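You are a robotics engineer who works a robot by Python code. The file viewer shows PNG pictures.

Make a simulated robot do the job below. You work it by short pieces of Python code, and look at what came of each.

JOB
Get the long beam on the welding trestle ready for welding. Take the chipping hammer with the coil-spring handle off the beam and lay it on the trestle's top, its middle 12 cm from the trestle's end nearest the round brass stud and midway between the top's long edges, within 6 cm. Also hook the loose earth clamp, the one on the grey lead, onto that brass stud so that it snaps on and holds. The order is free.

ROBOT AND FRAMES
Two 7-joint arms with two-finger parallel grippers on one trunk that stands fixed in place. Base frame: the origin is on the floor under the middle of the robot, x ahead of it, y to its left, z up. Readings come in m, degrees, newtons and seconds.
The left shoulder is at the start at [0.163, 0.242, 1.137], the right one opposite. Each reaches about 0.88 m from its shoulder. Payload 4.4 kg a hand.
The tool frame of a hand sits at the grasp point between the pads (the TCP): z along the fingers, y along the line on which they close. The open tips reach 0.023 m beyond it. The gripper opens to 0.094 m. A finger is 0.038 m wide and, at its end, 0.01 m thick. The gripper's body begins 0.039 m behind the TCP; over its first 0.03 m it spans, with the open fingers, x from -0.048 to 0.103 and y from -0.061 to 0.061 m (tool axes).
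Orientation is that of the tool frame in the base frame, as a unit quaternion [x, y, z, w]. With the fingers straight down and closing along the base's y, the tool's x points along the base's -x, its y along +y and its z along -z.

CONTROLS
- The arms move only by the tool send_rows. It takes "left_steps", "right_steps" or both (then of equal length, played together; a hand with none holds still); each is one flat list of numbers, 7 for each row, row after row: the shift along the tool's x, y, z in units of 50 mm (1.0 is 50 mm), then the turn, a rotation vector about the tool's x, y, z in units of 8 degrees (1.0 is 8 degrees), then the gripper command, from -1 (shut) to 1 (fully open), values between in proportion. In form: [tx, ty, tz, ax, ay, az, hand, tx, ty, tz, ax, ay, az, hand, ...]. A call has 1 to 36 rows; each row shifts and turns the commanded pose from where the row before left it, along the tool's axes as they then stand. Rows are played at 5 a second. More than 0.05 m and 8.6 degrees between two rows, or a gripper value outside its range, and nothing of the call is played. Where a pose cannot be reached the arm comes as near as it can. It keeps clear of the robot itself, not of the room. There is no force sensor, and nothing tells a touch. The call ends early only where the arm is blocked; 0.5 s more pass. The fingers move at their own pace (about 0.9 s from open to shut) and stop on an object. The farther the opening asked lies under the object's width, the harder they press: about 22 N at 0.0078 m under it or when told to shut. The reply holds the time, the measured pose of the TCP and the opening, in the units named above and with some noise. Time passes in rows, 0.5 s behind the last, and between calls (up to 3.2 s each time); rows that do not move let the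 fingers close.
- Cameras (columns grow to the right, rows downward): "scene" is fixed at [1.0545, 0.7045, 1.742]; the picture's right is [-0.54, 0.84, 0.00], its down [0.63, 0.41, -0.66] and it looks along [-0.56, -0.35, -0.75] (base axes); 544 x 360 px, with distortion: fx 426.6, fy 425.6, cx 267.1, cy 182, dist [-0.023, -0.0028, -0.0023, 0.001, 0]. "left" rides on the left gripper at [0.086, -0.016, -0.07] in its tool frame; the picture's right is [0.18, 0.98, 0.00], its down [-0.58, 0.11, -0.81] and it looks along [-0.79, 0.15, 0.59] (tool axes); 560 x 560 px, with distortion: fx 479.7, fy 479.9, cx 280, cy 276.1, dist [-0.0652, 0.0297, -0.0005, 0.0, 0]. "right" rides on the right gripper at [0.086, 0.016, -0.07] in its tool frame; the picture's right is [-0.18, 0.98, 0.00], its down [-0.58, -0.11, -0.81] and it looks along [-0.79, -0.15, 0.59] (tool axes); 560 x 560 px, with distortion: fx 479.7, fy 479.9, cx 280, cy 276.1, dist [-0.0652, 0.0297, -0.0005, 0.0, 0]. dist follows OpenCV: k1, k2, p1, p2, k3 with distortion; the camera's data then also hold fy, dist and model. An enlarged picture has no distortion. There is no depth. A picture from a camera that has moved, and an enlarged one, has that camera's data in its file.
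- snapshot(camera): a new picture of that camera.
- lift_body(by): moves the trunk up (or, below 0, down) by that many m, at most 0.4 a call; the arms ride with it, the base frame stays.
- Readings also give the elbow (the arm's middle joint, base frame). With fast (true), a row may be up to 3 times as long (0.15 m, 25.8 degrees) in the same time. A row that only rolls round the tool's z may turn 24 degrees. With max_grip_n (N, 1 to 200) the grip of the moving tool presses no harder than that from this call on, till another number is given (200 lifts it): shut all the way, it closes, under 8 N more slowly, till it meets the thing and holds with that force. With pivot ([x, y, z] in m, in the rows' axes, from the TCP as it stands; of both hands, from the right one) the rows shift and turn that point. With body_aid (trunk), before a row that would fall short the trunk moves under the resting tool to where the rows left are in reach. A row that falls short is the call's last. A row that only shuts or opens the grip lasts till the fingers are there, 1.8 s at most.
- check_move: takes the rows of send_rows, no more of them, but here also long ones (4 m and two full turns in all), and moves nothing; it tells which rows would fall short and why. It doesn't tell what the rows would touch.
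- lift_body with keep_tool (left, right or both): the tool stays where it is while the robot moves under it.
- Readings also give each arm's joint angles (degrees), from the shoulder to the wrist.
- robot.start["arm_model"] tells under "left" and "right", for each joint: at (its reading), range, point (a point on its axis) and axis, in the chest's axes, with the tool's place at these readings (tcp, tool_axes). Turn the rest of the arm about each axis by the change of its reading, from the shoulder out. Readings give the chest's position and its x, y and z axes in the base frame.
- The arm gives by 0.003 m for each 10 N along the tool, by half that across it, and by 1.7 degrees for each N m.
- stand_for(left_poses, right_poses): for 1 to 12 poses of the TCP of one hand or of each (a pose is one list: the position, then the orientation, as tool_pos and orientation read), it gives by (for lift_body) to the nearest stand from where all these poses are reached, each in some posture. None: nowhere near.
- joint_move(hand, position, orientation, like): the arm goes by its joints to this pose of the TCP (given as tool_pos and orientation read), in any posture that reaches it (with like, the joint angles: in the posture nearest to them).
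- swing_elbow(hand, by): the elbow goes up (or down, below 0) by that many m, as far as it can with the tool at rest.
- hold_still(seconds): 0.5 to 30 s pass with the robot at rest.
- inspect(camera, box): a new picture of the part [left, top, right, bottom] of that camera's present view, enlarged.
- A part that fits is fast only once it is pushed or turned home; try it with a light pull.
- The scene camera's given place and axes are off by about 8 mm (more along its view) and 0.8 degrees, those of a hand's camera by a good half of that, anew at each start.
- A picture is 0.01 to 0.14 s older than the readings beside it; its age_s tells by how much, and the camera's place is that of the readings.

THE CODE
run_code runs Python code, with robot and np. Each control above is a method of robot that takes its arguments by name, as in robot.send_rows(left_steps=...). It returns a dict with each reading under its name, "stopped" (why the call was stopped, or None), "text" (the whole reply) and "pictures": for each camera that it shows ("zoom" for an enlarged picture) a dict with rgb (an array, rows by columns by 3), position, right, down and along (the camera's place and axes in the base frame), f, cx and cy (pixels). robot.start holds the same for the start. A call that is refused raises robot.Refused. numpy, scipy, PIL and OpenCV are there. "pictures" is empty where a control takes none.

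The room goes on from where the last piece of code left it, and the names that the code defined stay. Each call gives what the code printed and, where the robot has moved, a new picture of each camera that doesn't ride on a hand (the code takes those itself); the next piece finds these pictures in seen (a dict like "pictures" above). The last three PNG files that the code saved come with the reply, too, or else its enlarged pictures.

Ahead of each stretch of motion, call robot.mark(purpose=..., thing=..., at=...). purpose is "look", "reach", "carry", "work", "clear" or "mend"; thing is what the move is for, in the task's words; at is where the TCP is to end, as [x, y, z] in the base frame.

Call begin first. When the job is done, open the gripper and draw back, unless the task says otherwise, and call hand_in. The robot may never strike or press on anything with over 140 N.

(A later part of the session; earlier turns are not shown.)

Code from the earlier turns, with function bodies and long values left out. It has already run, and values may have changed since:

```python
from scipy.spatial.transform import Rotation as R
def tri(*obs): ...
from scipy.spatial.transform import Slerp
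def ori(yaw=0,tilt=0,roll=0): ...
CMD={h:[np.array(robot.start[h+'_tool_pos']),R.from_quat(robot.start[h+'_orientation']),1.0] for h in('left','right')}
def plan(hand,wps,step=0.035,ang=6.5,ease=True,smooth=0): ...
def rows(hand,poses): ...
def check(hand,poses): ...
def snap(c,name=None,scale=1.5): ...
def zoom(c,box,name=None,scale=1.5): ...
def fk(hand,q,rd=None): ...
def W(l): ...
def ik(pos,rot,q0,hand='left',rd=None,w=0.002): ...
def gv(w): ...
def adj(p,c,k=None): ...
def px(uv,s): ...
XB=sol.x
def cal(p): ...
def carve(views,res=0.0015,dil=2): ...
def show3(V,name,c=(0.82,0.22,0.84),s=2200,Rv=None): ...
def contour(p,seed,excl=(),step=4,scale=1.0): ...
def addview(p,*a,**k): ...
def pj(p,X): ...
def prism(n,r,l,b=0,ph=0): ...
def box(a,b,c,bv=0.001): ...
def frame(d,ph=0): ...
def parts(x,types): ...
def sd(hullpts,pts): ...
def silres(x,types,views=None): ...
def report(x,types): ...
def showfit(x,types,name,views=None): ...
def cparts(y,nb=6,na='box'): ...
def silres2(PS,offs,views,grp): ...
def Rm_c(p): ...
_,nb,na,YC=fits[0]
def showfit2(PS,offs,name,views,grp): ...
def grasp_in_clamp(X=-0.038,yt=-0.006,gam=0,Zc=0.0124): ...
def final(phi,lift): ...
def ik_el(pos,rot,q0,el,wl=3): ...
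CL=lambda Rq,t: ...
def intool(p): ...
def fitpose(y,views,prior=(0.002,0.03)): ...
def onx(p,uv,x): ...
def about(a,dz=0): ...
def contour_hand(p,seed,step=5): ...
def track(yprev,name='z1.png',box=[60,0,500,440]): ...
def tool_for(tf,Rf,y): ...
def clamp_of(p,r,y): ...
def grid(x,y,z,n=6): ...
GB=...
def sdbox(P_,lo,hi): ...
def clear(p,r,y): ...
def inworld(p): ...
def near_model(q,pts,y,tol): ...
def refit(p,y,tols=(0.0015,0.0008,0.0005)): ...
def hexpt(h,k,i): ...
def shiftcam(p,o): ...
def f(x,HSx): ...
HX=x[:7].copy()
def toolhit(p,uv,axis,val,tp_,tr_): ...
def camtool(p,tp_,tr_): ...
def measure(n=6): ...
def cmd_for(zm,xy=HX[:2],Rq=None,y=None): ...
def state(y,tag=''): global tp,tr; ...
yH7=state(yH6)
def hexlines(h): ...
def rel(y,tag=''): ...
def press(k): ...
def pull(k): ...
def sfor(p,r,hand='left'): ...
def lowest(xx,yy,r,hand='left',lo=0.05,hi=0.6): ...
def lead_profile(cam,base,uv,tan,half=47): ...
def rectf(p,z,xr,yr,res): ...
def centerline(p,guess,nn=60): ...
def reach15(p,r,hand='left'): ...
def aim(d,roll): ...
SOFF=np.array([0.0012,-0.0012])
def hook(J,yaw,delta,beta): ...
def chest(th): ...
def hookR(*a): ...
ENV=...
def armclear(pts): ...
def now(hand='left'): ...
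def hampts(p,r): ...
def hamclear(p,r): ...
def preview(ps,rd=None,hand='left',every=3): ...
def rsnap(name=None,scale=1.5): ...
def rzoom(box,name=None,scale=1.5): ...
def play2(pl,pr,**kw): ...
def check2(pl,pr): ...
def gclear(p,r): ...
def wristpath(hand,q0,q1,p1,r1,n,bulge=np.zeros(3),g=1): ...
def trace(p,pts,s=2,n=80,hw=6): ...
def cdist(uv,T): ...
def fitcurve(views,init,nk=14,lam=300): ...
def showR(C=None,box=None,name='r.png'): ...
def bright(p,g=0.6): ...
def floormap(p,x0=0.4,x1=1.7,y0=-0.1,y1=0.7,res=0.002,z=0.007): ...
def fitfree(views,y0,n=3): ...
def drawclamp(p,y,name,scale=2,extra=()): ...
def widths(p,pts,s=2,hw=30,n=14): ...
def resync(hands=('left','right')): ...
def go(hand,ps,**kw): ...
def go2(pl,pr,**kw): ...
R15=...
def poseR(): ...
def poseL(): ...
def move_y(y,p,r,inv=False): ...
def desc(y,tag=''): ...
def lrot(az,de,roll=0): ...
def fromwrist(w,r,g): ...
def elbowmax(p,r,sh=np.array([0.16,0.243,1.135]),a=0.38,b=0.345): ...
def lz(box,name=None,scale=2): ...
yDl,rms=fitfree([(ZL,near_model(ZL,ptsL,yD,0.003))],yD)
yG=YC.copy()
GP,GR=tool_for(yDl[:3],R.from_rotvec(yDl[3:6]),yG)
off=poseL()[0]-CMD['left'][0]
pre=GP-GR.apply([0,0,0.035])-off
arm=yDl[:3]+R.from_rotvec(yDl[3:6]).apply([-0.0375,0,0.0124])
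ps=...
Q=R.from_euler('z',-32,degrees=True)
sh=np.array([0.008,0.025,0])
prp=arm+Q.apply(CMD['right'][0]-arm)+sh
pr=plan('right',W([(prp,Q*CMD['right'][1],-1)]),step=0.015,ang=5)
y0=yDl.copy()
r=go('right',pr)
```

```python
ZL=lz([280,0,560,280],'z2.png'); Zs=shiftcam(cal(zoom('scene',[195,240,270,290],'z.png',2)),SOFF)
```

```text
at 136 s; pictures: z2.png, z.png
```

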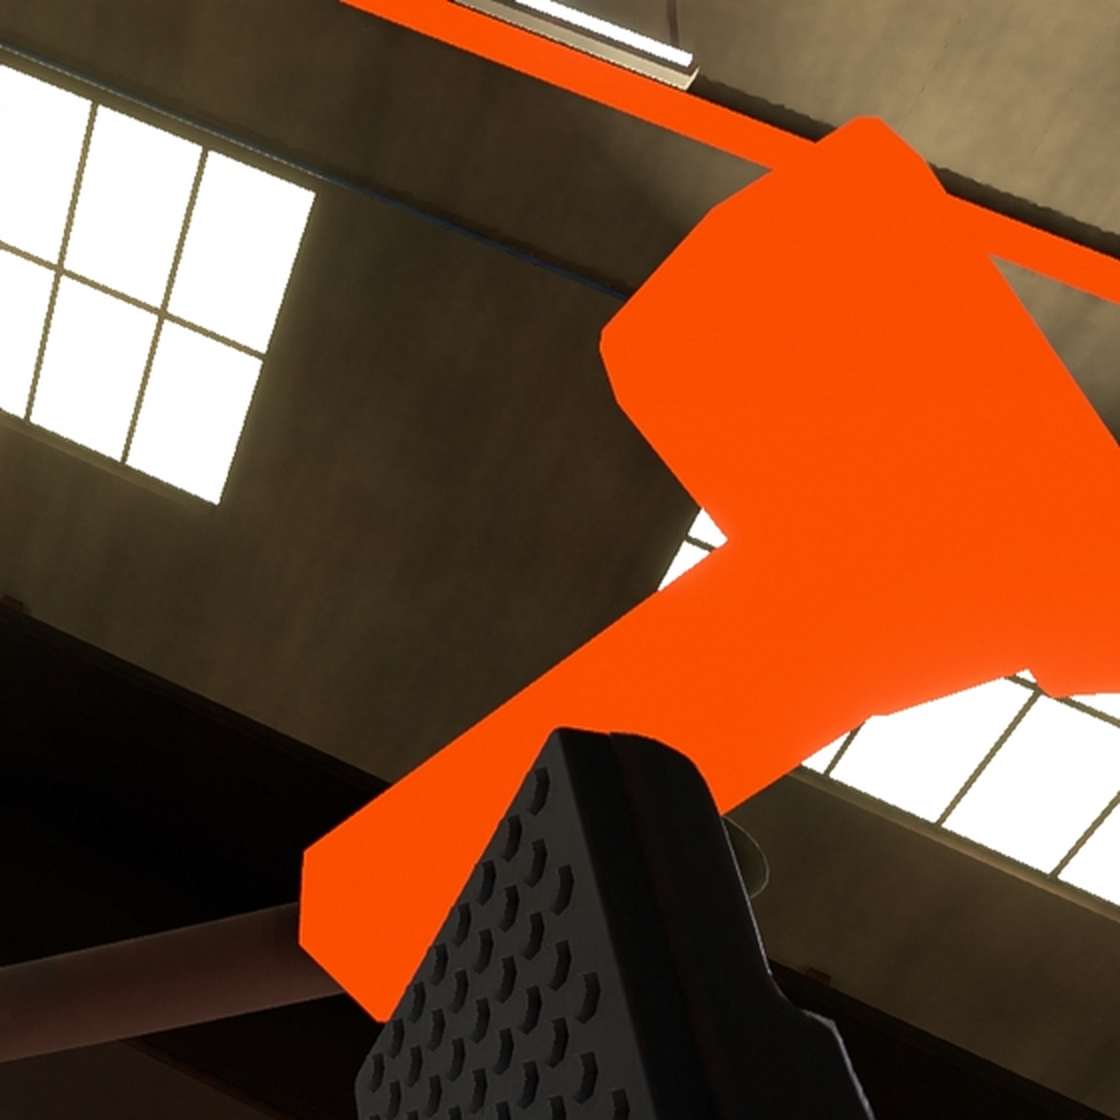

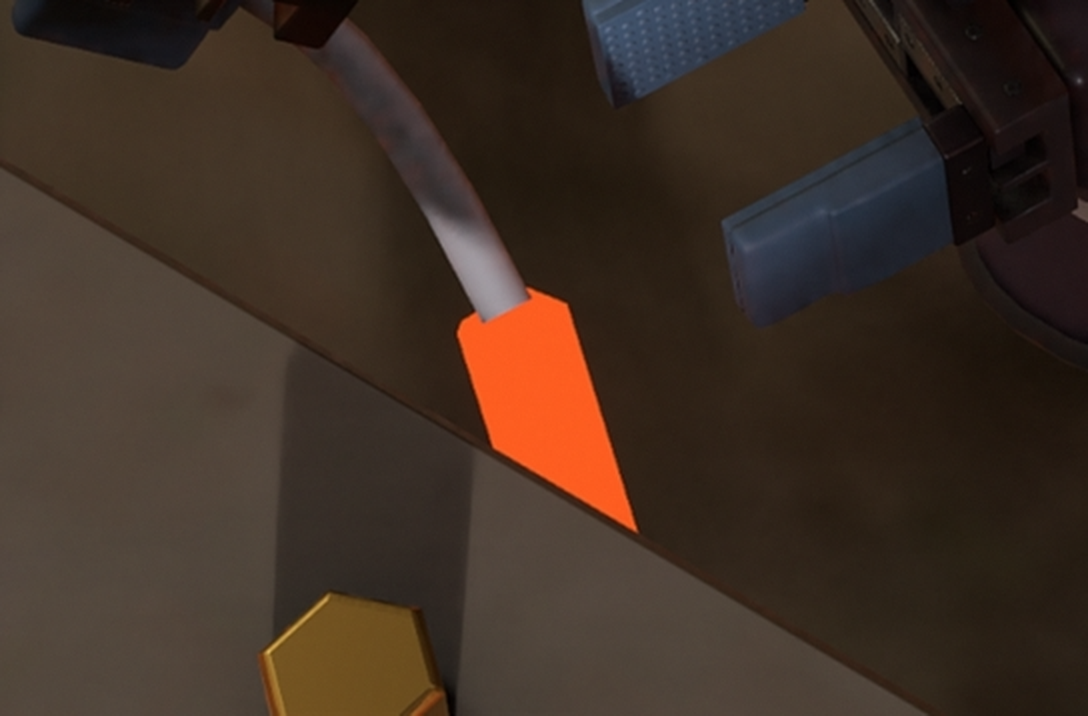

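```python
E,res_=tri((ZL,px((335,930),2)),(Zs,px((505,305),2))); print(E,res_)
ptsL=contour(ZL,[(800,400)],excl=[[(300,0),(500,0),(822,130),(775,180),(700,160)],[(945,170),(1120,240),(1120,320),(990,262),(948,198)],[(375,1025),(550,715),(720,740),(735,830),(500,1100)]],step=4,scale=2)
ptsS=contour(Zs,[(540,400)],excl=[[(0,145),(1088,788),(1088,900),(0,900)],[(465,295),(525,275),(537,305),(482,330)]],step=3,scale=2)
res=[]
for Xd,Zd in(([0.2,0.45,-0.87],[0.2,0.85,0.45]),([0.1,0.5,-0.85],[0.0,0.85,0.5])):
    Xd=np.array(Xd)/np.linalg.norm(Xd); Zd=np.array(Zd)-Xd*(Xd@Zd); Zd/=np.linalg.norm(Zd); Rq=R.from_matrix(np.array([Xd,np.cross(Zd,Xd),Zd]).T)
    y=YC.copy(); y[:3]=E-Rq.apply([-0.075,0,0.0124]); y[3:6]=Rq.as_rotvec()
    y,rms=fitfree([(ZL,ptsL),(Zs,ptsS)],y); desc(y,round(rms,2)); res.append((rms,y))
yD=min(res,key=lambda t:t[0])[1]
yDl,rms=fitfree([(ZL,near_model(ZL,ptsL,yD,0.003))],yD); desc(yDl,round(rms,2))
drawclamp(ZL,yDl,'z2.png')
for gam in(0,10,20):
    y=yG.copy(); Q=R.from_euler('y',gam,degrees=True); a0=np.array([0.0015,0,0.010]); y[:3]=a0+Q.apply(yG[:3]-a0); y[3:6]=(Q*R.from_rotvec(yG[3:6])).as_rotvec()
    gp,gr=tool_for(yDl[:3],R.from_rotvec(yDl[3:6]),y)
    ps=plan('left',W([(gp-gr.apply([0,0,0.035]),gr,0),(gp,gr,0)]),step=0.018,ang=6); print(gam,gp,gr.apply([0,0,1]),robot.check_move(left_steps=rows('left',ps))['text'][:200])
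```

```text
[0.5403 0.2329 0.5973] [0.0008, 0.0008]
0.65 c [0.5588 0.2596 0.5271] X [ 0.2709  0.469  -0.8406] -Y [ 0.9471 -0.2859  0.1456] Z [0.172  0.8356 0.5217] arm [0.5508 0.2523 0.5651]
0.65 c [0.5588 0.2596 0.5271] X [ 0.2709  0.469  -0.8406] -Y [ 0.9471 -0.2859  0.1456] Z [0.172  0.8356 0.5217] arm [0.5508 0.2523 0.5651]
0.1 c [0.5545 0.2591 0.525 ] X [ 0.2753  0.4617 -0.8432] -Y [ 0.9508 -0.2607  0.1676] Z [0.1424 0.8479 0.5108] arm [0.5459 0.2523 0.5629]
0 [0.536  0.2542 0.5625] [ 0.9508 -0.2607  0.1676] every row is in reach
10 [0.5364 0.255  0.561 ] [ 0.8885 -0.3369  0.3115] every row is in reach
20 [0.537  0.2558 0.5596] [ 0.7993 -0.4029  0.4459] every row is in reach
at 136 s; pictures: scene, z2.png
```

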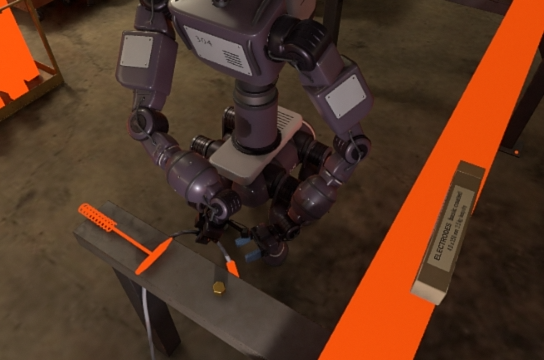

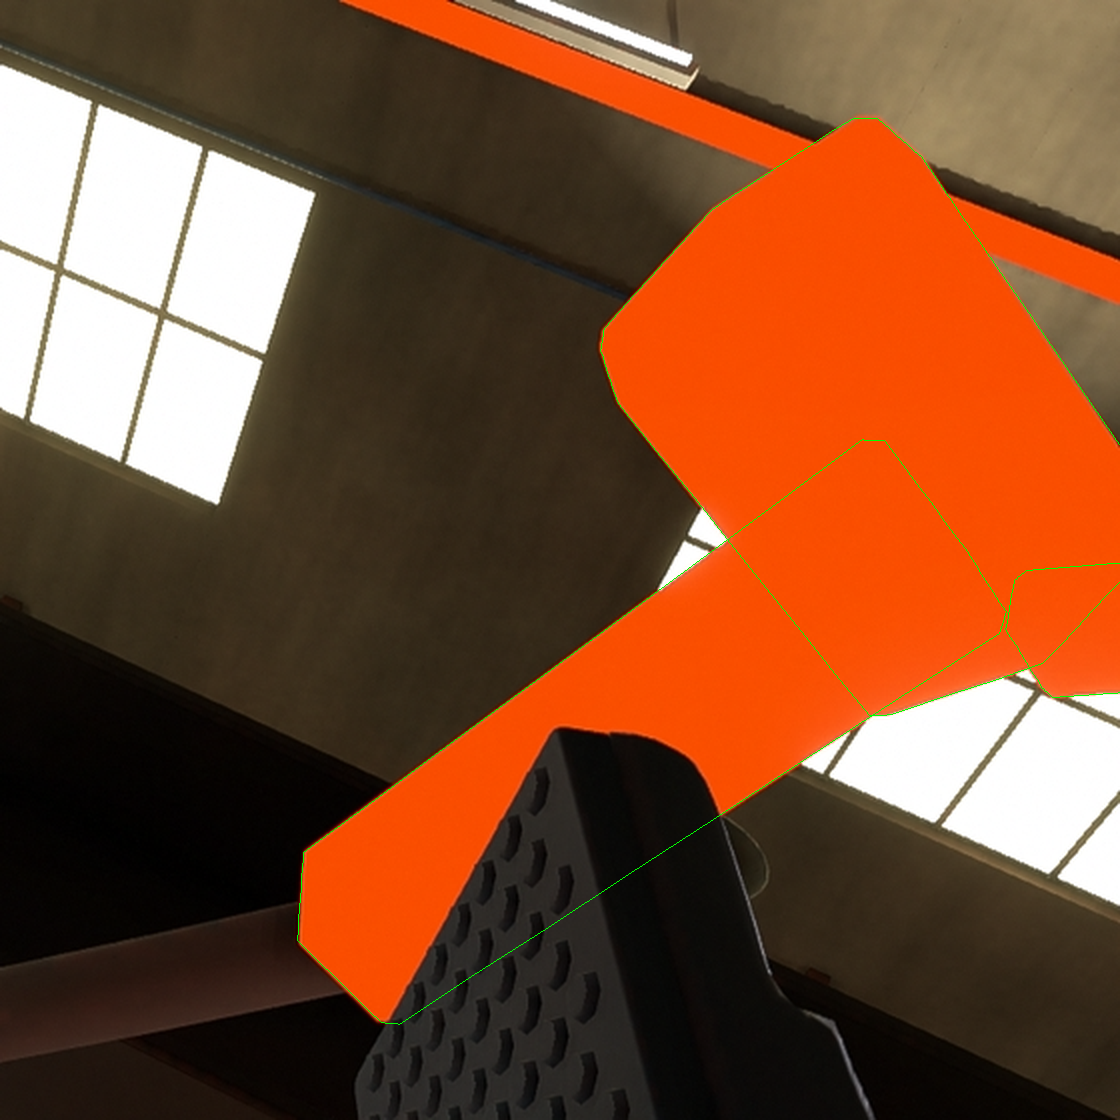

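```python
def mkG(gam,c):
    y=YC.copy(); y[:3]=c; y[3:6]=(R.from_euler('y',gam,degrees=True)*R.from_matrix(np.array([[1,0,0],[0,0,-1],[0,1,0]]).T)).as_rotvec(); return y
yG=mkG(-25,[0.0405,-0.0124,0.020]); desc(yG,'want')
GP,GR=tool_for(yDl[:3],R.from_rotvec(yDl[3:6]),yG); print(GP,GR.apply([0,0,1]))
ps=plan('left',W([(GP-GR.apply([0,0,0.04]),GR,0),(GP,GR,0)]),step=0.018,ang=6); check('left',ps); preview(ps,every=3)
print('right cam',R15['position'],rsnap()['position'])
Rf=R.from_euler('z',21.5,degrees=True); FP,FR=tool_for([HX[0],HX[1],HX[2]+0.0225],Rf,yG); print(HX,FP,FR.apply([0,0,1]),FR.apply([0,1,0]))
print({k:round(float(sdbox(FP+FR.apply(v),*ENV['top'])),4) for k,v in GB.items()}); print({k:(np.min(v,0),np.max(v,0)) for k,v in GB.items()})
for q0_ in([51,77,-65,106,-75,-40,58],[51,77,-65,106,105,40,-122],[30,50,-30,100,60,30,-90]):
    q,e=ik(FP,FR,np.array(q0_,float)); pts=fk('left',q)[0]; print(np.round(q),round(e,2),pts[3],pts[5],armclear(pts))
```

```text
want c [ 0.0405 -0.0124  0.02  ] X [0.9063 0.     0.4226] -Y [-0.4226  0.      0.9063] Z [ 0.  1. -0.] arm [ 0.0065 -0.      0.0042]
[0.5428 0.249  0.5692] [ 0.978  -0.0411 -0.2044]
left hand would fall short: row 3, 4, 5, 6, 7, 8 (row 3: the arm would meet the robot's body; short by 0.007 m and 3.0 degrees; another posture of the arm reaches the last pose; with body_aid the robot looks for a place from which the rows are in reach)
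[0.4375 0.2326 0.5359] [  4.  26. -27.  76.  14.  36.   1.] 0.0 [0.0682 0.3928 0.7986] (0.173, 'beam', 0) (0.224, 'top')
[0.4654 0.2402 0.5534] [  1.  19. -17.  83.  11.  23. -13.] 0.0 [0.0455 0.3554 0.7903] (0.21, 'beam', 0) (0.191, 'top')
[0.4969 0.2488 0.5731] [  0.   7.  -5.  87.   5.  13. -28.] 0.0 [0.038  0.2856 0.7775] (0.218, 'top', 2) (0.155, 'top')
[0.5373 0.2492 0.5704] [  6.   4.  -1.  83.   3.  11. -31.] 0.0 [0.073  0.2668 0.7671] (0.189, 'top', 2) (0.128, 'top')
[0.5428 0.249  0.5692] [  6.   4.  -1.  82.   3.  11. -31.] 0.0 [0.0785 0.2666 0.766 ] (0.186, 'top', 2) (0.125, 'top')
right cam [0.3767 0.1556 0.2466] [0.4872 0.2465 0.6943]
[ 0.7108  0.3502  0.8277  0.0161 -0.1749  0.0016  0.0181] [0.6684 0.3346 0.8626] [ 0.7254 -0.6884 -0.    ] [ 0. -0.  1.]
{'rail': -0.0014, 'block': 0.0367, 'cam': 0.0176, 'fing': 0.0286, 'wrist': 0.032}
{'rail': (array([-0.028, -0.053, -0.1  ]), array([ 0.028,  0.053, -0.039])), 'block': (array([-0.048, -0.018, -0.07 ]), array([ 0.   ,  0.018, -0.039])), 'cam': (array([ 0.072, -0.034, -0.09 ]), array([ 0.108,  0.   , -0.052])), 'fing': (array([-0.019, -0.023, -0.039]), array([0.019, 0.023, 0.023])), 'wrist': (array([-0.05, -0.05, -0.21]), array([ 0.05,  0.05, -0.11]))}
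[  62.   82.  -80.   99. -112.  -41.   97.] 0.0 [0.328  0.5772 1.0939] [0.5509 0.4462 0.8625] (0.002, 'top', 2)
[ 62.  82. -80.  99.  68.  41. -83.] 0.0 [0.3279 0.5772 1.094 ] [0.5509 0.4461 0.8626] (0.002, 'top', 2)
[ 39.  76. -47.  98.  46.  29. -69.] 0.0 [0.2787 0.583  1.0287] [0.5509 0.4461 0.8626] (0.002, 'top', 2)
at 136 s; pictures: scene
```

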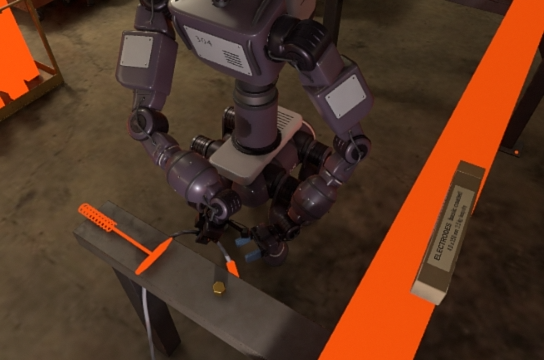

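```python
for gam in(-10,-15,-20,-25):
    y=mkG(gam,[0.0405,-0.0124,0.020]); gp,gr=tool_for(yDl[:3],R.from_rotvec(yDl[3:6]),y)
    p0,r0,_=CMD['left']; mid=Slerp([0,1],R.concatenate([r0,gr]))(0.5)
    a=plan('left',W([(gp-gr.apply([0,0,0.035]),gr,0),(gp,gr,0)]),step=0.018,ang=6)
    b=plan('left',W([(gp-gr.apply([0,0,0.04]),mid,0),(gp-gr.apply([0,0,0.025]),gr,0),(gp,gr,0)]),step=0.018,ang=6)
    print(gam,'|',robot.check_move(left_steps=rows('left',a))['text'][:150],'|',robot.check_move(left_steps=rows('left',b))['text'][:150])
```

```text
-10 | every row is in reach | every row is in reach
-15 | every row is in reach | every row is in reach
-20 | left hand would fall short: row 4, 5, 6, 7, 9 (row 4: the arm would meet the robot's body; short by 0.014 m and 6.0 degrees; the last pose is in reach | every row is in reach
-25 | left hand would fall short: row 3, 4, 5, 6, 7, 8 (row 3: the arm would meet the robot's body; short by 0.006 m and 2.0 degrees; another posture of the | every row is in reach
at 136 s; pictures: scene
```

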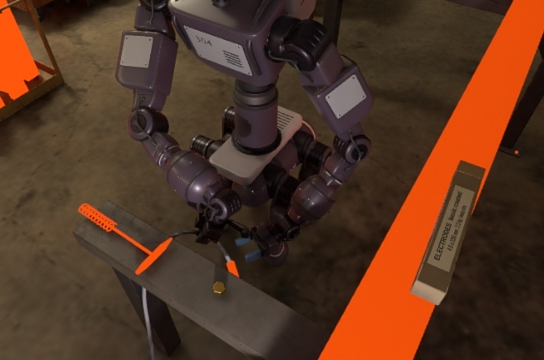

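```python
def dense(y):
    out=[]
    for Vt in cparts(y):
        i,j=np.triu_indices(len(Vt),1); sel=np.random.RandomState(0).permutation(len(i))[:150]
        out.append(np.vstack([Vt]+[Vt[i[sel]]*t+Vt[j[sel]]*(1-t) for t in(0.25,0.5,0.75)]))
    return np.vstack(out)
def fclear(p,r,w,y):
    P_=r.inv().apply(dense(y)-p)
    return round(float(min(sdbox(P_,[-0.019,w/2,-0.04],[0.019,w/2+0.014,0.023]),sdbox(P_,[-0.019,-w/2-0.014,-0.04],[0.019,-w/2,0.023]),sdbox(P_,[-0.048,-0.06,-0.1],[0.108,0.06,-0.039]))),4)
GP,GR=tool_for(yDl[:3],R.from_rotvec(yDl[3:6]),yG); off=poseL()[0]-CMD['left'][0]
mid=Slerp([0,1],R.concatenate([CMD['left'][1],GR]))(0.5); g1=gv(0.052)
wp=[(GP-GR.apply([0,0,0.042])-off,mid,g1),(GP-GR.apply([0,0,0.025])-off,GR,g1)]
full=plan('left',W(wp+[(GP-off,GR,g1)]),step=0.018,ang=6); print([fclear(p_+off,r_,0.052,yDl) for p_,r_,g_ in full]); tx=check('left',full)['text']
ps=plan('left',W(wp),step=0.018,ang=6)
print(robot.check_move(left_steps=rows('left',ps+[(GP-off-GR.apply([0,0,0.012]),GR,g1),(GP-off,GR,g1)]))['text'])
if 'every row' in tx and min(fclear(p_+off,r_,0.052,yDl) for p_,r_,g_ in ps)>0.003:
    robot.mark(purpose='mend',thing='earth clamp, taken by the left hand',at=[float(v) for v in GP])
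    r=go('left',ps)
    if r:
        tp,tr=measure(); p=zoom('left',[100,0,560,400]); y0=move_y(yDl,tp,tr,True); desc(y0,'pred'); drawclamp(intool(p),y0,'z.png')
        yI,v=refit(p,y0,tols=(0.006,0.003,0.0015,0.0008)); desc(yI,'seen'); drawclamp(intool(p),yI,'z.png')
```

```text
[0.057, 0.0485, 0.0359, 0.0249, 0.016, 0.0143, 0.0142, 0.0151, 0.0168, 0.0106, 0.006, 0.0046]
every row is in reach
every row is in reach
stopped: None pos [0.5187 0.2509 0.5741] err [0.0019 0.     0.0007] ang 0.49 w 0.0525 j [7.1, 23.2, -24.7, 86.0, 74.6, 26.7, -83.3] elbow [0.0914, 0.376, 0.789]
pred c [ 0.0415 -0.0111  0.0434] X [0.9096 0.0005 0.4155] -Y [-0.4155 -0.0037  0.9096] Z [-0.002   1.      0.0031] arm [0.0074 0.0012 0.0279]
n 244 of 391 rms 0.25
seen c [ 0.0427 -0.0111  0.0419] X [ 0.9214 -0.0015  0.3886] -Y [-0.3885  0.011   0.9214] Z [ 0.0056  0.9999 -0.0095] arm [0.0083 0.0014 0.0272]
at 140 s; pictures: scene, z.png
```

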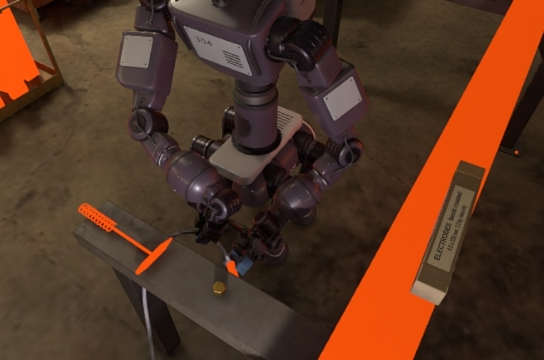

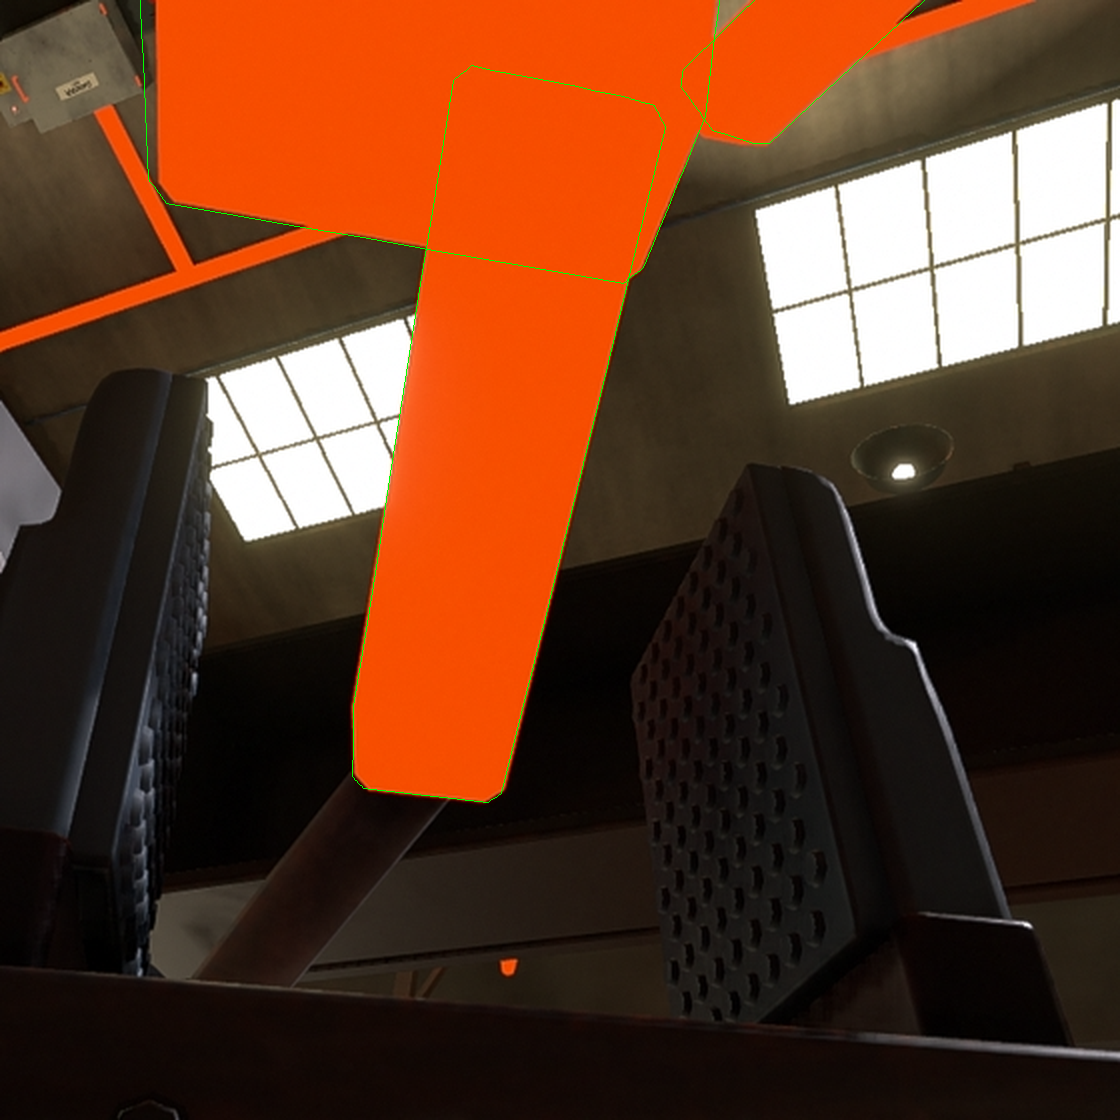

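```python
p0,r0,_=CMD['left']; d=r0.apply([0.002,0.0012,0.023])
robot.mark(purpose='mend',thing='earth clamp, taken by the left hand',at=[float(v) for v in p0+d])
r=go('left',[(p0+d*0.4,r0,gv(0.046)),(p0+d*0.8,r0,gv(0.04)),(p0+d,r0,gv(0.036)),(p0+d,r0,-1)])
if r:
    tp,tr=measure(); p=zoom('left',[100,0,560,320]); yJ,v=refit(p,yG,tols=(0.004,0.002,0.001,0.0006)); desc(yJ,'seen'); drawclamp(intool(p),yJ,'z.png'); print(r['text'])
    zoom('scene',[100,160,340,320],'z2.png',2)
```

```text
stopped: None pos [0.543  0.2515 0.5692] err [ 0.0039 -0.0005  0.0015] ang 0.49 w 0.0179 j [10.2, 22.8, -24.4, 82.7, 74.3, 26.1, -81.9] elbow [0.1121, 0.3768, 0.7837]
n 184 of 212 rms 0.12
seen c [ 0.0403 -0.0127  0.0209] X [0.9073 0.0048 0.4204] -Y [-0.4203 -0.0197  0.9072] Z [-0.0126  0.9998  0.0158] arm [ 0.0061 -0.0005  0.0053]
clock: 141.6
left_tool_pos: [0.543, 0.2515, 0.5692]
left_orientation: [0.225, 0.74, 0.158, 0.614]
left_gripper_width: 0.0179
left_joint angles: [10.2, 22.8, -24.4, 82.7, 74.3, 26.1, -81.9]
left_elbow: [0.1121, 0.3768, 0.7837]
right_tool_pos: [0.5368, 0.1484, 0.6692]
right_orientation: [0.442, 0.864, -0.107, 0.215]
right_gripper_width: 0.0124
right_joint angles: [71.9, -2.3, -74.6, 64.4, 27.3, -100.8, 136.0]
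right_elbow: [0.4253, -0.1214, 0.8891]
left joints allow a turn about the tool's z of: [10.0, -250.0]
trunk travel left (down, up): [-0.15, 0.238]
chest position: [0.1264, 0.0007, 1.1429]
chest axes: [[0.9304, 0.0, -0.3667], [0.0, 1.0, -0.0001], [0.3667, 0.0001, 0.9304]]
at 142 s; pictures: scene, z.png, z2.png
```

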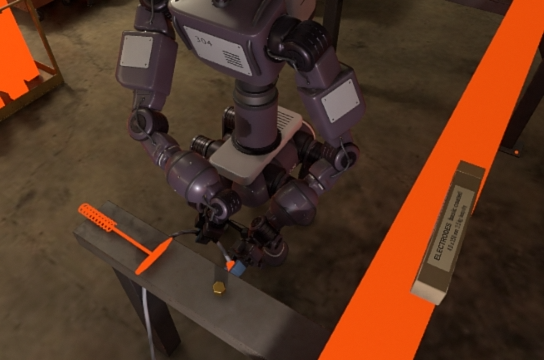

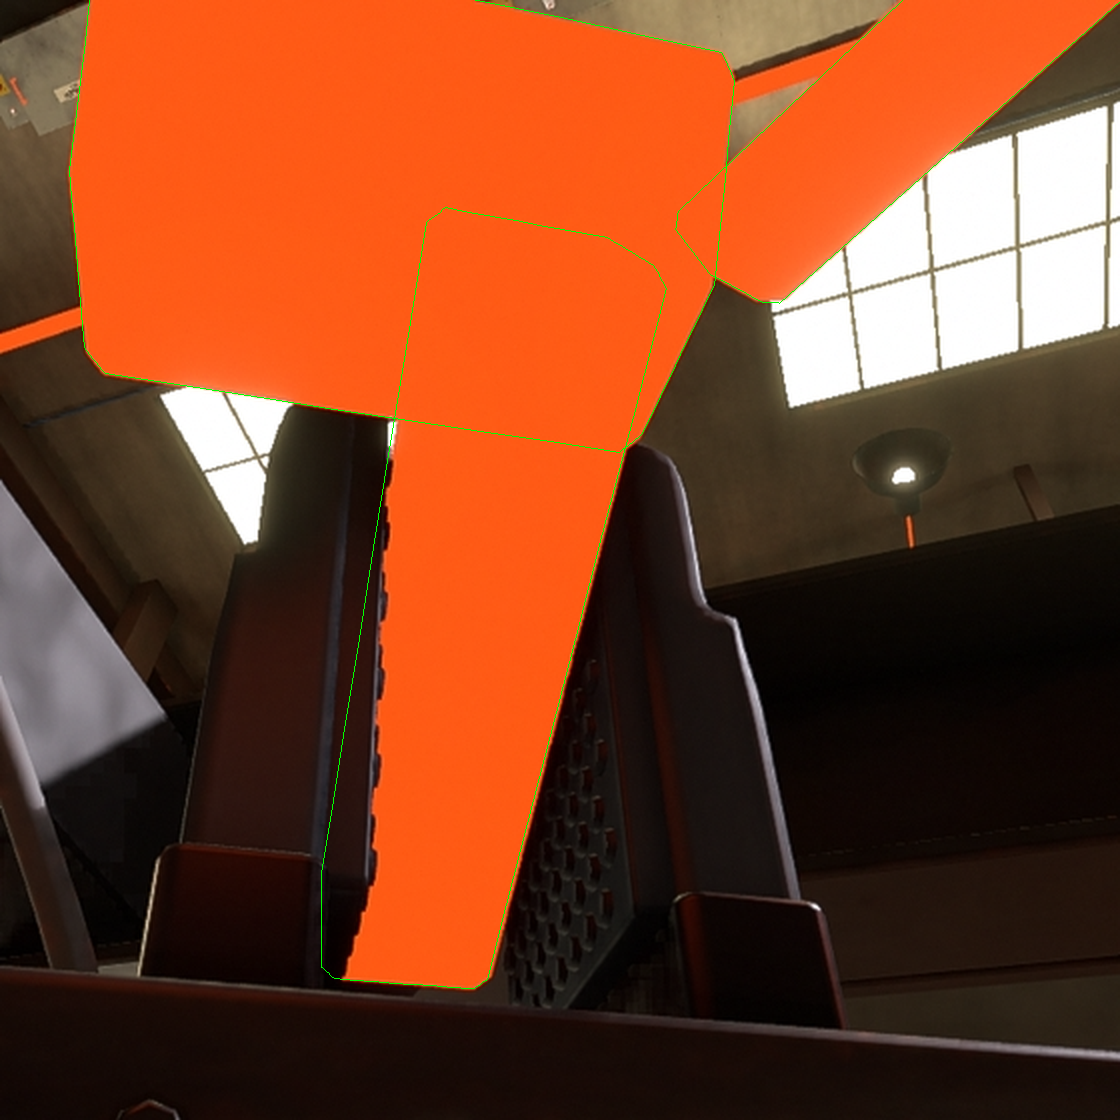

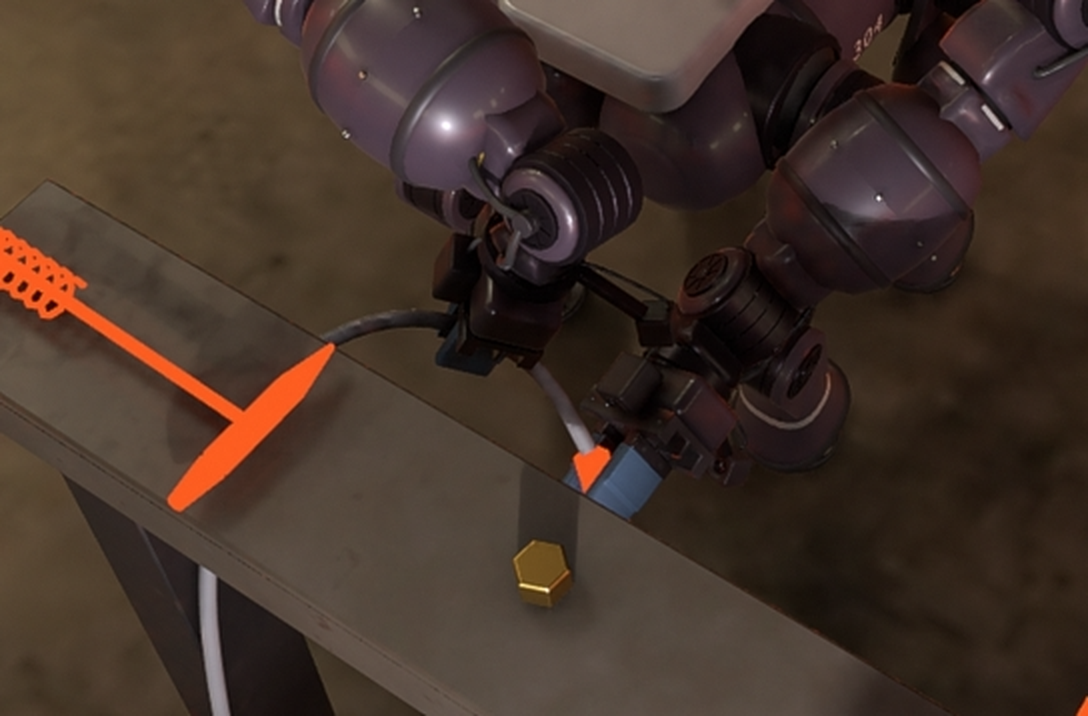

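```python
p0,r0,_=CMD['right']; ENDR=np.array([0.44,-0.10,0.93]); RE=ori(48,24)
pr=[(p0,r0,gv(0.055))]
save_=list(CMD['right']); CMD['right']=[p0,r0,gv(0.055)]
pr+=plan('right',W([(p0-r0.apply([0,0,0.06])+[0.005,-0.02,0],r0,gv(0.07)),([0.50,0.06,0.83],ori(-10,26),1),(ENDR,RE,1)]),step=0.025,ang=7,smooth=1.0); CMD['right']=save_
preview(pr,hand='right',every=3); print([gclear(p_,r_)[0] for p_,r_,g_ in pr])
robot.mark(purpose='clear',thing='grey lead',at=[float(v) for v in ENDR])
r=go('right',pr)
if r:
    R16=rsnap('r.png',2); p=zoom('left',[100,0,560,320]); yJ2,v=refit(p,yJ,tols=(0.003,0.0015,0.0008)); desc(yJ2,'in hand'); zoom('scene',[100,200,340,360],'z2.png',2)
```

```text
[0.5368 0.149  0.668 ] [  72.   -3.  -75.   64.   27. -101.  136.] 0.0 [ 0.4228 -0.1201  0.8907] (0.079, 'top', 2) 
[0.5266 0.1485 0.7147] [  73.   -0.  -73.   73.   29. -108.  138.] 0.0 [ 0.4347 -0.1315  0.8979] (0.086, 'top', 2) 
[0.5142 0.1116 0.7687] [  76.   10.  -75.   94.   32. -110.  127.] 0.0 [ 0.467  -0.1928  0.9163] (0.106, 'top', 2) 
[0.5021 0.0681 0.8196] [  79.   22.  -76.  112.   35. -107.  114.] 0.0 [ 0.4928 -0.2559  0.9499] (0.133, 'top', 2) 
[0.4828 0.0141 0.8587] [  81.   34.  -77.  128.   39. -100.   99.] 0.0 [ 0.5019 -0.3287  0.9893] (0.166, 'top', 2) 
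[ 0.4614 -0.0429  0.8943] [ 83.  49. -76. 141.  44. -89.  82.] 0.0 [ 0.4895 -0.4091  1.0389] (0.2, 'top', 2) 
[ 0.4424 -0.0937  0.9261] [  44.   30.  -28.  144.   43. -115.   26.] 1.94 [ 0.3422 -0.3805  0.8365] (0.214, 'top', 2) 
[ 0.44 -0.1   0.93] [  44.   31.  -26.  144.   46. -115.   23.] 2.3 [ 0.3414 -0.3846  0.838 ] (0.215, 'top', 2) 
[0.062, 0.061, 0.06, 0.065, 0.071, 0.077, 0.083, 0.092, 0.101, 0.111, 0.124, 0.139, 0.142, 0.146, 0.152, 0.158, 0.167, 0.177, 0.185, 0.19]
NOT PLAYED right hand would fall short: row 17, 18, 19, 20 (row 17: joint 4 at its end (1 is at the shoulder); short by 0.007 m and 2.0 degrees; the last pose is in reach with the trunk moved by 0.05 m; with body_aid the robot looks for a place from which the rows are in reach)
at 142 s; pictures: scene
```

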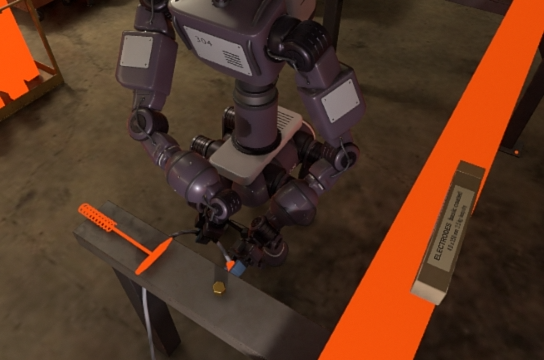

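```python
p0,r0,_=CMD['right']; ENDR=np.array([0.52,-0.20,0.90]); RE=ori(62,25)
pr=[(p0,r0,gv(0.055))]
save_=list(CMD['right']); CMD['right']=[p0,r0,gv(0.055)]
pr+=plan('right',W([(p0-r0.apply([0,0,0.06])+[0.005,-0.02,0],r0,gv(0.07)),([0.51,0.03,0.81],ori(-5,26),1),(ENDR,RE,1)]),step=0.028,ang=7,smooth=1.0); CMD['right']=save_
preview(pr,hand='right',every=4); print([gclear(p_,r_)[0] for p_,r_,g_ in pr])
robot.mark(purpose='clear',thing='grey lead',at=[float(v) for v in ENDR])
r=go('right',pr)
if r:
    R16=rsnap('r.png',2); p=zoom('left',[100,0,560,320]); yJ2,v=refit(p,yJ,tols=(0.003,0.0015,0.0008)); desc(yJ2,'in hand'); zoom('scene',[100,200,340,360],'z2.png',2)
```

```text
[0.5368 0.149  0.668 ] [  72.   -3.  -75.   64.   27. -101.  136.] 0.0 [ 0.4228 -0.1201  0.8907] (0.079, 'top', 2) 
[0.5231 0.1346 0.7335] [  74.    4.  -74.   81.   30. -109.  134.] 0.0 [ 0.447  -0.1552  0.9023] (0.092, 'top', 2) 
[0.5146 0.0669 0.783 ] [  77.   20.  -78.  107.   33. -105.  117.] 0.0 [ 0.4836 -0.2531  0.9352] (0.11, 'top', 2) 
[ 0.5119 -0.0127  0.8267] [ 80.  40. -79. 126.  36. -91.  96.] 0.0 [ 0.4928 -0.3642  0.995 ] (0.126, 'top', 2) 
[ 0.5159 -0.1063  0.8633] [ 82.  63. -80. 136.  44. -68.  65.] 0.0 [ 0.4483 -0.485   1.0818] (0.141, 'top', 2) 
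[ 0.5197 -0.1923  0.897 ] [ 87.  84. -84. 136.  68. -47.  20.] 0.0 [ 0.3717 -0.556   1.166 ] (0.188, 'top', 2) 
[ 0.52 -0.2   0.9 ] [ 87.  85. -84. 136.  71. -46.  15.] 0.0 [ 0.3646 -0.5599  1.172 ] (0.194, 'top', 2) 
[0.062, 0.06, 0.061, 0.065, 0.071, 0.076, 0.08, 0.086, 0.094, 0.102, 0.11, 0.115, 0.108, 0.101, 0.099, 0.102, 0.109, 0.119, 0.132, 0.146, 0.156, 0.161]
stopped: None pos [ 0.5173 -0.2019  0.8991] err [-0.0027 -0.0019 -0.0009] ang 1.01 w 0.0938 j [88.5, 85.8, -86.0, 136.5, 68.7, -44.1, 16.4] elbow [0.3617, -0.5593, 1.1795]
n 191 of 215 rms 0.15
in hand c [ 0.0404 -0.0128  0.0207] X [0.9076 0.0056 0.4197] -Y [-0.4195 -0.0255  0.9074] Z [-0.0158  0.9997  0.0208] arm [ 0.0061 -0.0006  0.0052]
at 147 s; pictures: scene, r.png, z2.png
```

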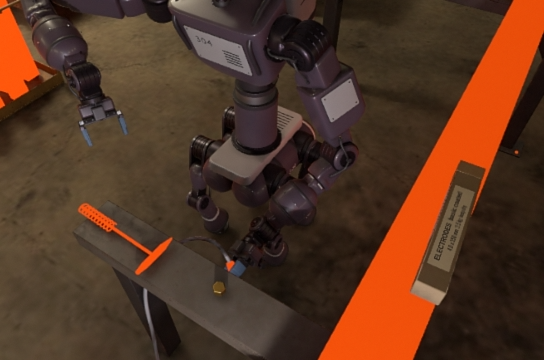

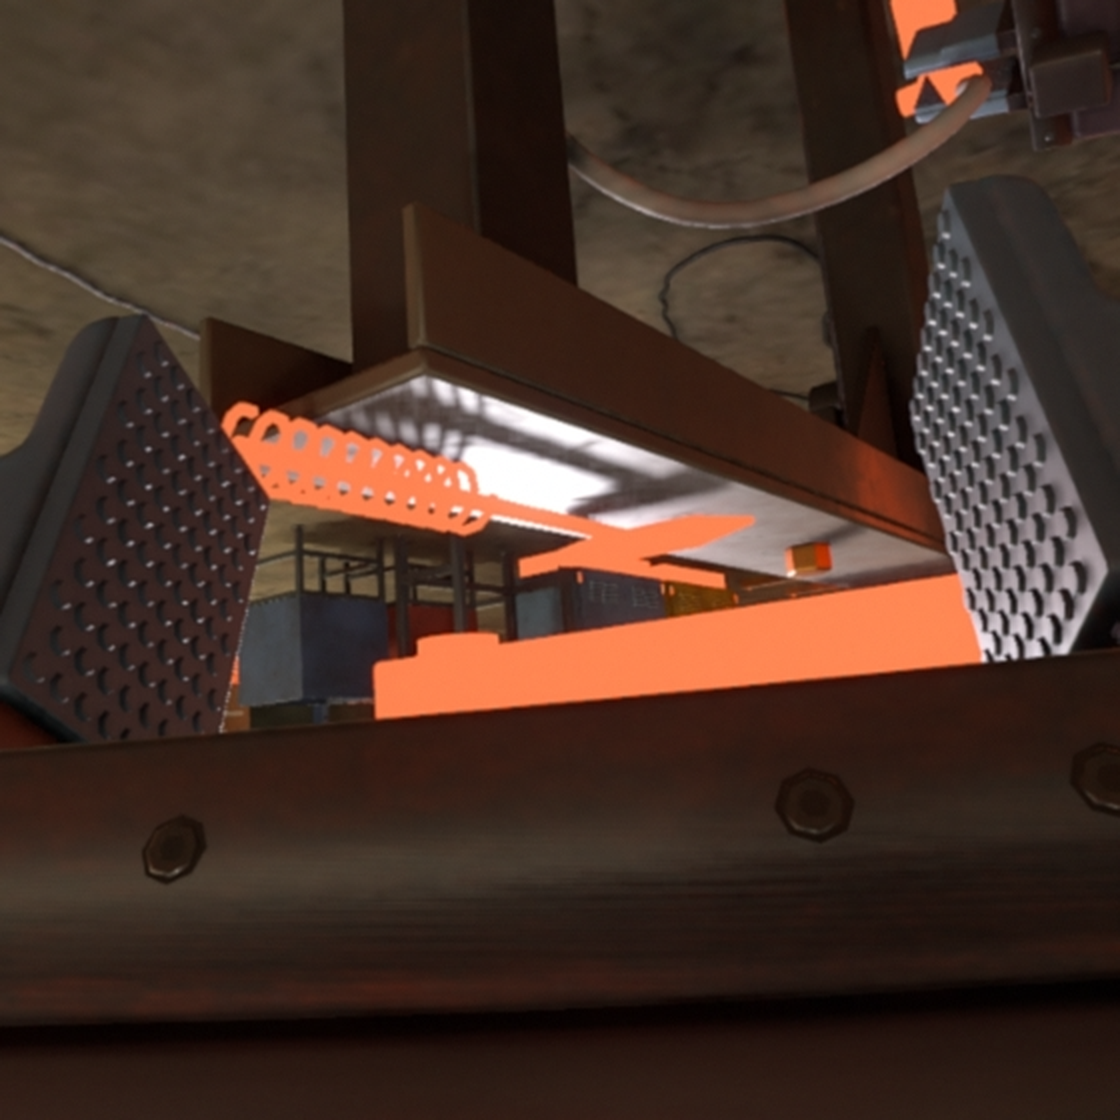

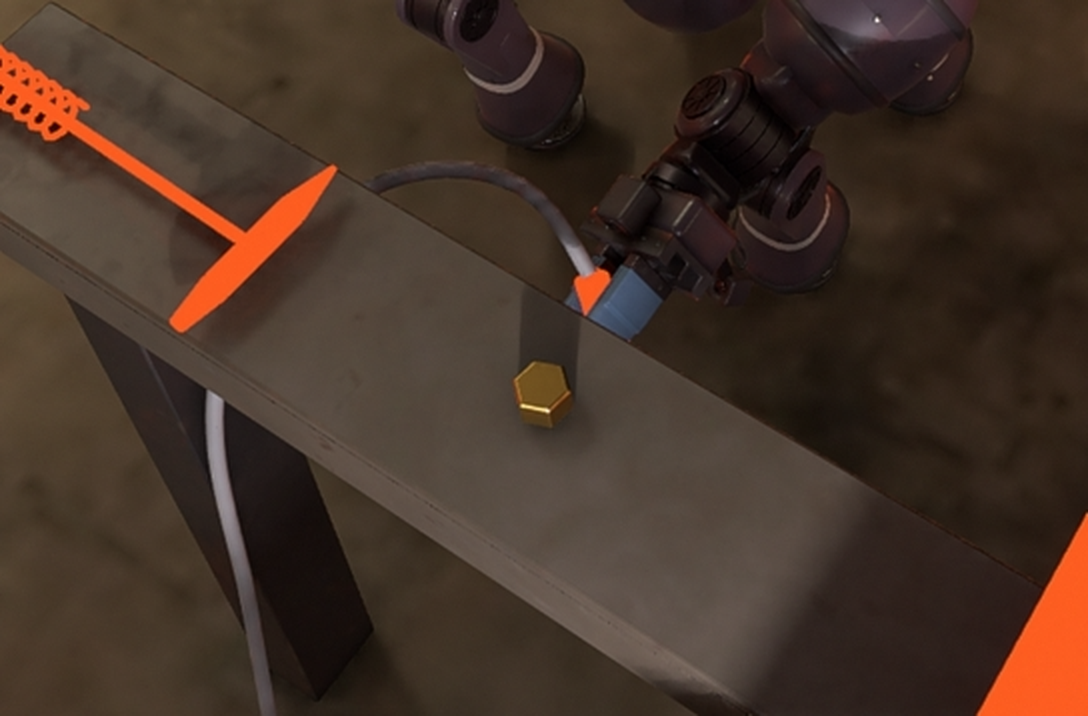

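```python
yH=yJ2.copy(); DH=dense(yH)
def hrot(phi): return R.from_euler('z',phi,degrees=True)*R.from_rotvec(yH[3:6]).inv()
def cclear(p,r):
    P_=p+r.apply(DH); return round(float(sdbox(P_,*ENV['top'])),3)
def hclear(p,r): return min((round(float(sdbox(p+r.apply(v),*ENV['top'])),3),k) for k,v in GB.items())
r0=CMD['left'][1]; r2=hrot(48); r1=Slerp([0,1],R.concatenate([r0,r2]))(0.55)
up=plan('left',W([([0.545,0.225,0.70],r1,-1),([0.545,0.20,0.80],r2,-1),([0.56,0.21,0.872],r2,-1)]),step=0.018,ang=5,smooth=1.5)
preview(up,every=2); print([(float(elbowmax(p_,r_)),cclear(p_,r_),hclear(p_,r_)[0]) for p_,r_,g_ in up[::2]]); check('left',up)
fin=[(np.array([0.61,0.28,0.878]),hrot(32),-1),(np.array([0.668,0.335,0.873]),hrot(22),-1)]
print(robot.check_move(left_steps=rows('left',up+fin))['text'])
```

```text
[0.5394 0.2508 0.5733] [  9.  23. -24.  84.  75.  25. -84.] 0.0 [0.1062 0.3731 0.7837] (0.186, 'top', 2) (0.126, 'top')
[0.5406 0.2451 0.6017] [  8.  22. -22.  89.  74.  23. -94.] 0.0 [0.094  0.3709 0.7846] (0.169, 'top', 2) (0.112, 'top')
[0.5421 0.2381 0.6357] [   6.   21.  -19.   95.   74.   19. -104.] 0.0 [0.0809 0.3659 0.7851] (0.149, 'top', 2) (0.102, 'top')
[0.5437 0.2312 0.6696] [   4.   19.  -16.  100.   73.   15. -114.] 0.0 [0.069  0.3567 0.7845] (0.133, 'top', 2) (0.097, 'top')
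[0.5447 0.2239 0.7035] [   3.   16.  -12.  105.   71.    8. -123.] 0.0 [0.0575 0.34   0.7822] (0.121, 'top', 2) (0.092, 'top')
[0.545  0.2157 0.7373] [   1.   12.   -9.  110.   66.    1. -130.] 0.0 [0.0491 0.32   0.7796] (0.114, 'top', 2) (0.049, 'top')
[0.545  0.2073 0.771 ] [   1.   10.   -6.  115.   60.   -6. -134.] 0.0 [0.0459 0.3049 0.7776] (0.113, 'top', 2) (0.039, 'top')
[0.5471 0.2027 0.8046] [   2.    8.   -4.  120.   54.  -12. -136.] 0.0 [0.0492 0.2959 0.7753] (0.11, 'top', 2) (0.03, 'top')
[0.553  0.2053 0.8383] [   3.    3.    0.  124.   49.  -21. -133.] 0.0 [0.0575 0.2655 0.7701] (0.106, 'top', 2) (0.023, 'top')
[0.5588 0.2092 0.8664] [   5.    1.    4.  128.   45.  -27. -130.] 0.0 [0.0709 0.2484 0.7664] (0.107, 'top', 2) (0.017, 'top')
[0.56  0.21  0.872] [   6.    0.    4.  128.   45.  -28. -129.] 0.0 [0.074  0.2456 0.7658] (0.108, 'top', 2) (0.016, 'top')
[(0.472, 0.189, 0.181), (0.483, 0.168, 0.155), (0.495, 0.14, 0.127), (0.507, 0.09, 0.104), (0.518, 0.043, 0.09), (0.527, 0.022, 0.082), (0.536, 0.02, 0.082), (0.546, 0.049, 0.08), (0.555, 0.054, 0.074), (0.563, 0.053, 0.076)]
every row is in reach
every row is in reach
at 147 s; pictures: scene
```

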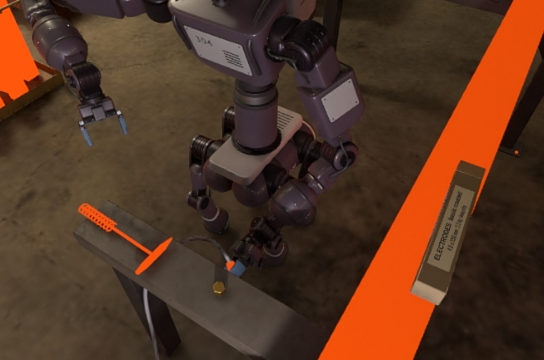

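```python
r2=hrot(54); r1=Slerp([0,1],R.concatenate([r0,r2]))(0.55)
up=plan('left',W([([0.545,0.225,0.69],r1,-1),([0.543,0.195,0.79],r2,-1)]),step=0.018,ang=5,smooth=1.5)
print([(float(elbowmax(p_,r_)),cclear(p_,r_)) for p_,r_,g_ in up[::3]])
robot.mark(purpose='carry',thing='earth clamp up to the brass stud',at=[0.668,0.335,0.863])
def look(tag=''):
    global yH
    p=zoom('left',[100,0,560,320]); yH,v=refit(p,yH,tols=(0.004,0.002,0.001,0.0006)); desc(yH,'in hand'); now('left')
    rsnap('r.png',2); zoom('scene',[100,200,340,360],'z2.png',2)
r=go('left',up)
if r: look()
```

```text
[(0.472, 0.189), (0.488, 0.156), (0.503, 0.086), (0.516, 0.03), (0.526, 0.031)]
stopped: None pos [0.5439 0.1974 0.7914] err [0.0009 0.0024 0.0014] ang 1.1 w 0.0186 j [0.3, -2.6, -1.3, 118.6, 57.4, -12.0, -149.4] elbow [0.0392, 0.2258, 0.7756]
n 99 of 203 rms 0.26
in hand c [ 0.047  -0.0127  0.0086] X [0.9208 0.0866 0.3804] -Y [-0.374  -0.0817  0.9238] Z [-0.111   0.9929  0.0429] arm [ 0.0111 -0.0036 -0.0051]
left arm clearance (0.115, 'top', 2) wrist [0.3848 0.2251 0.7873] shoulder [0.1438 0.2444 1.1343]
at 152 s; pictures: scene, r.png, z2.png
```

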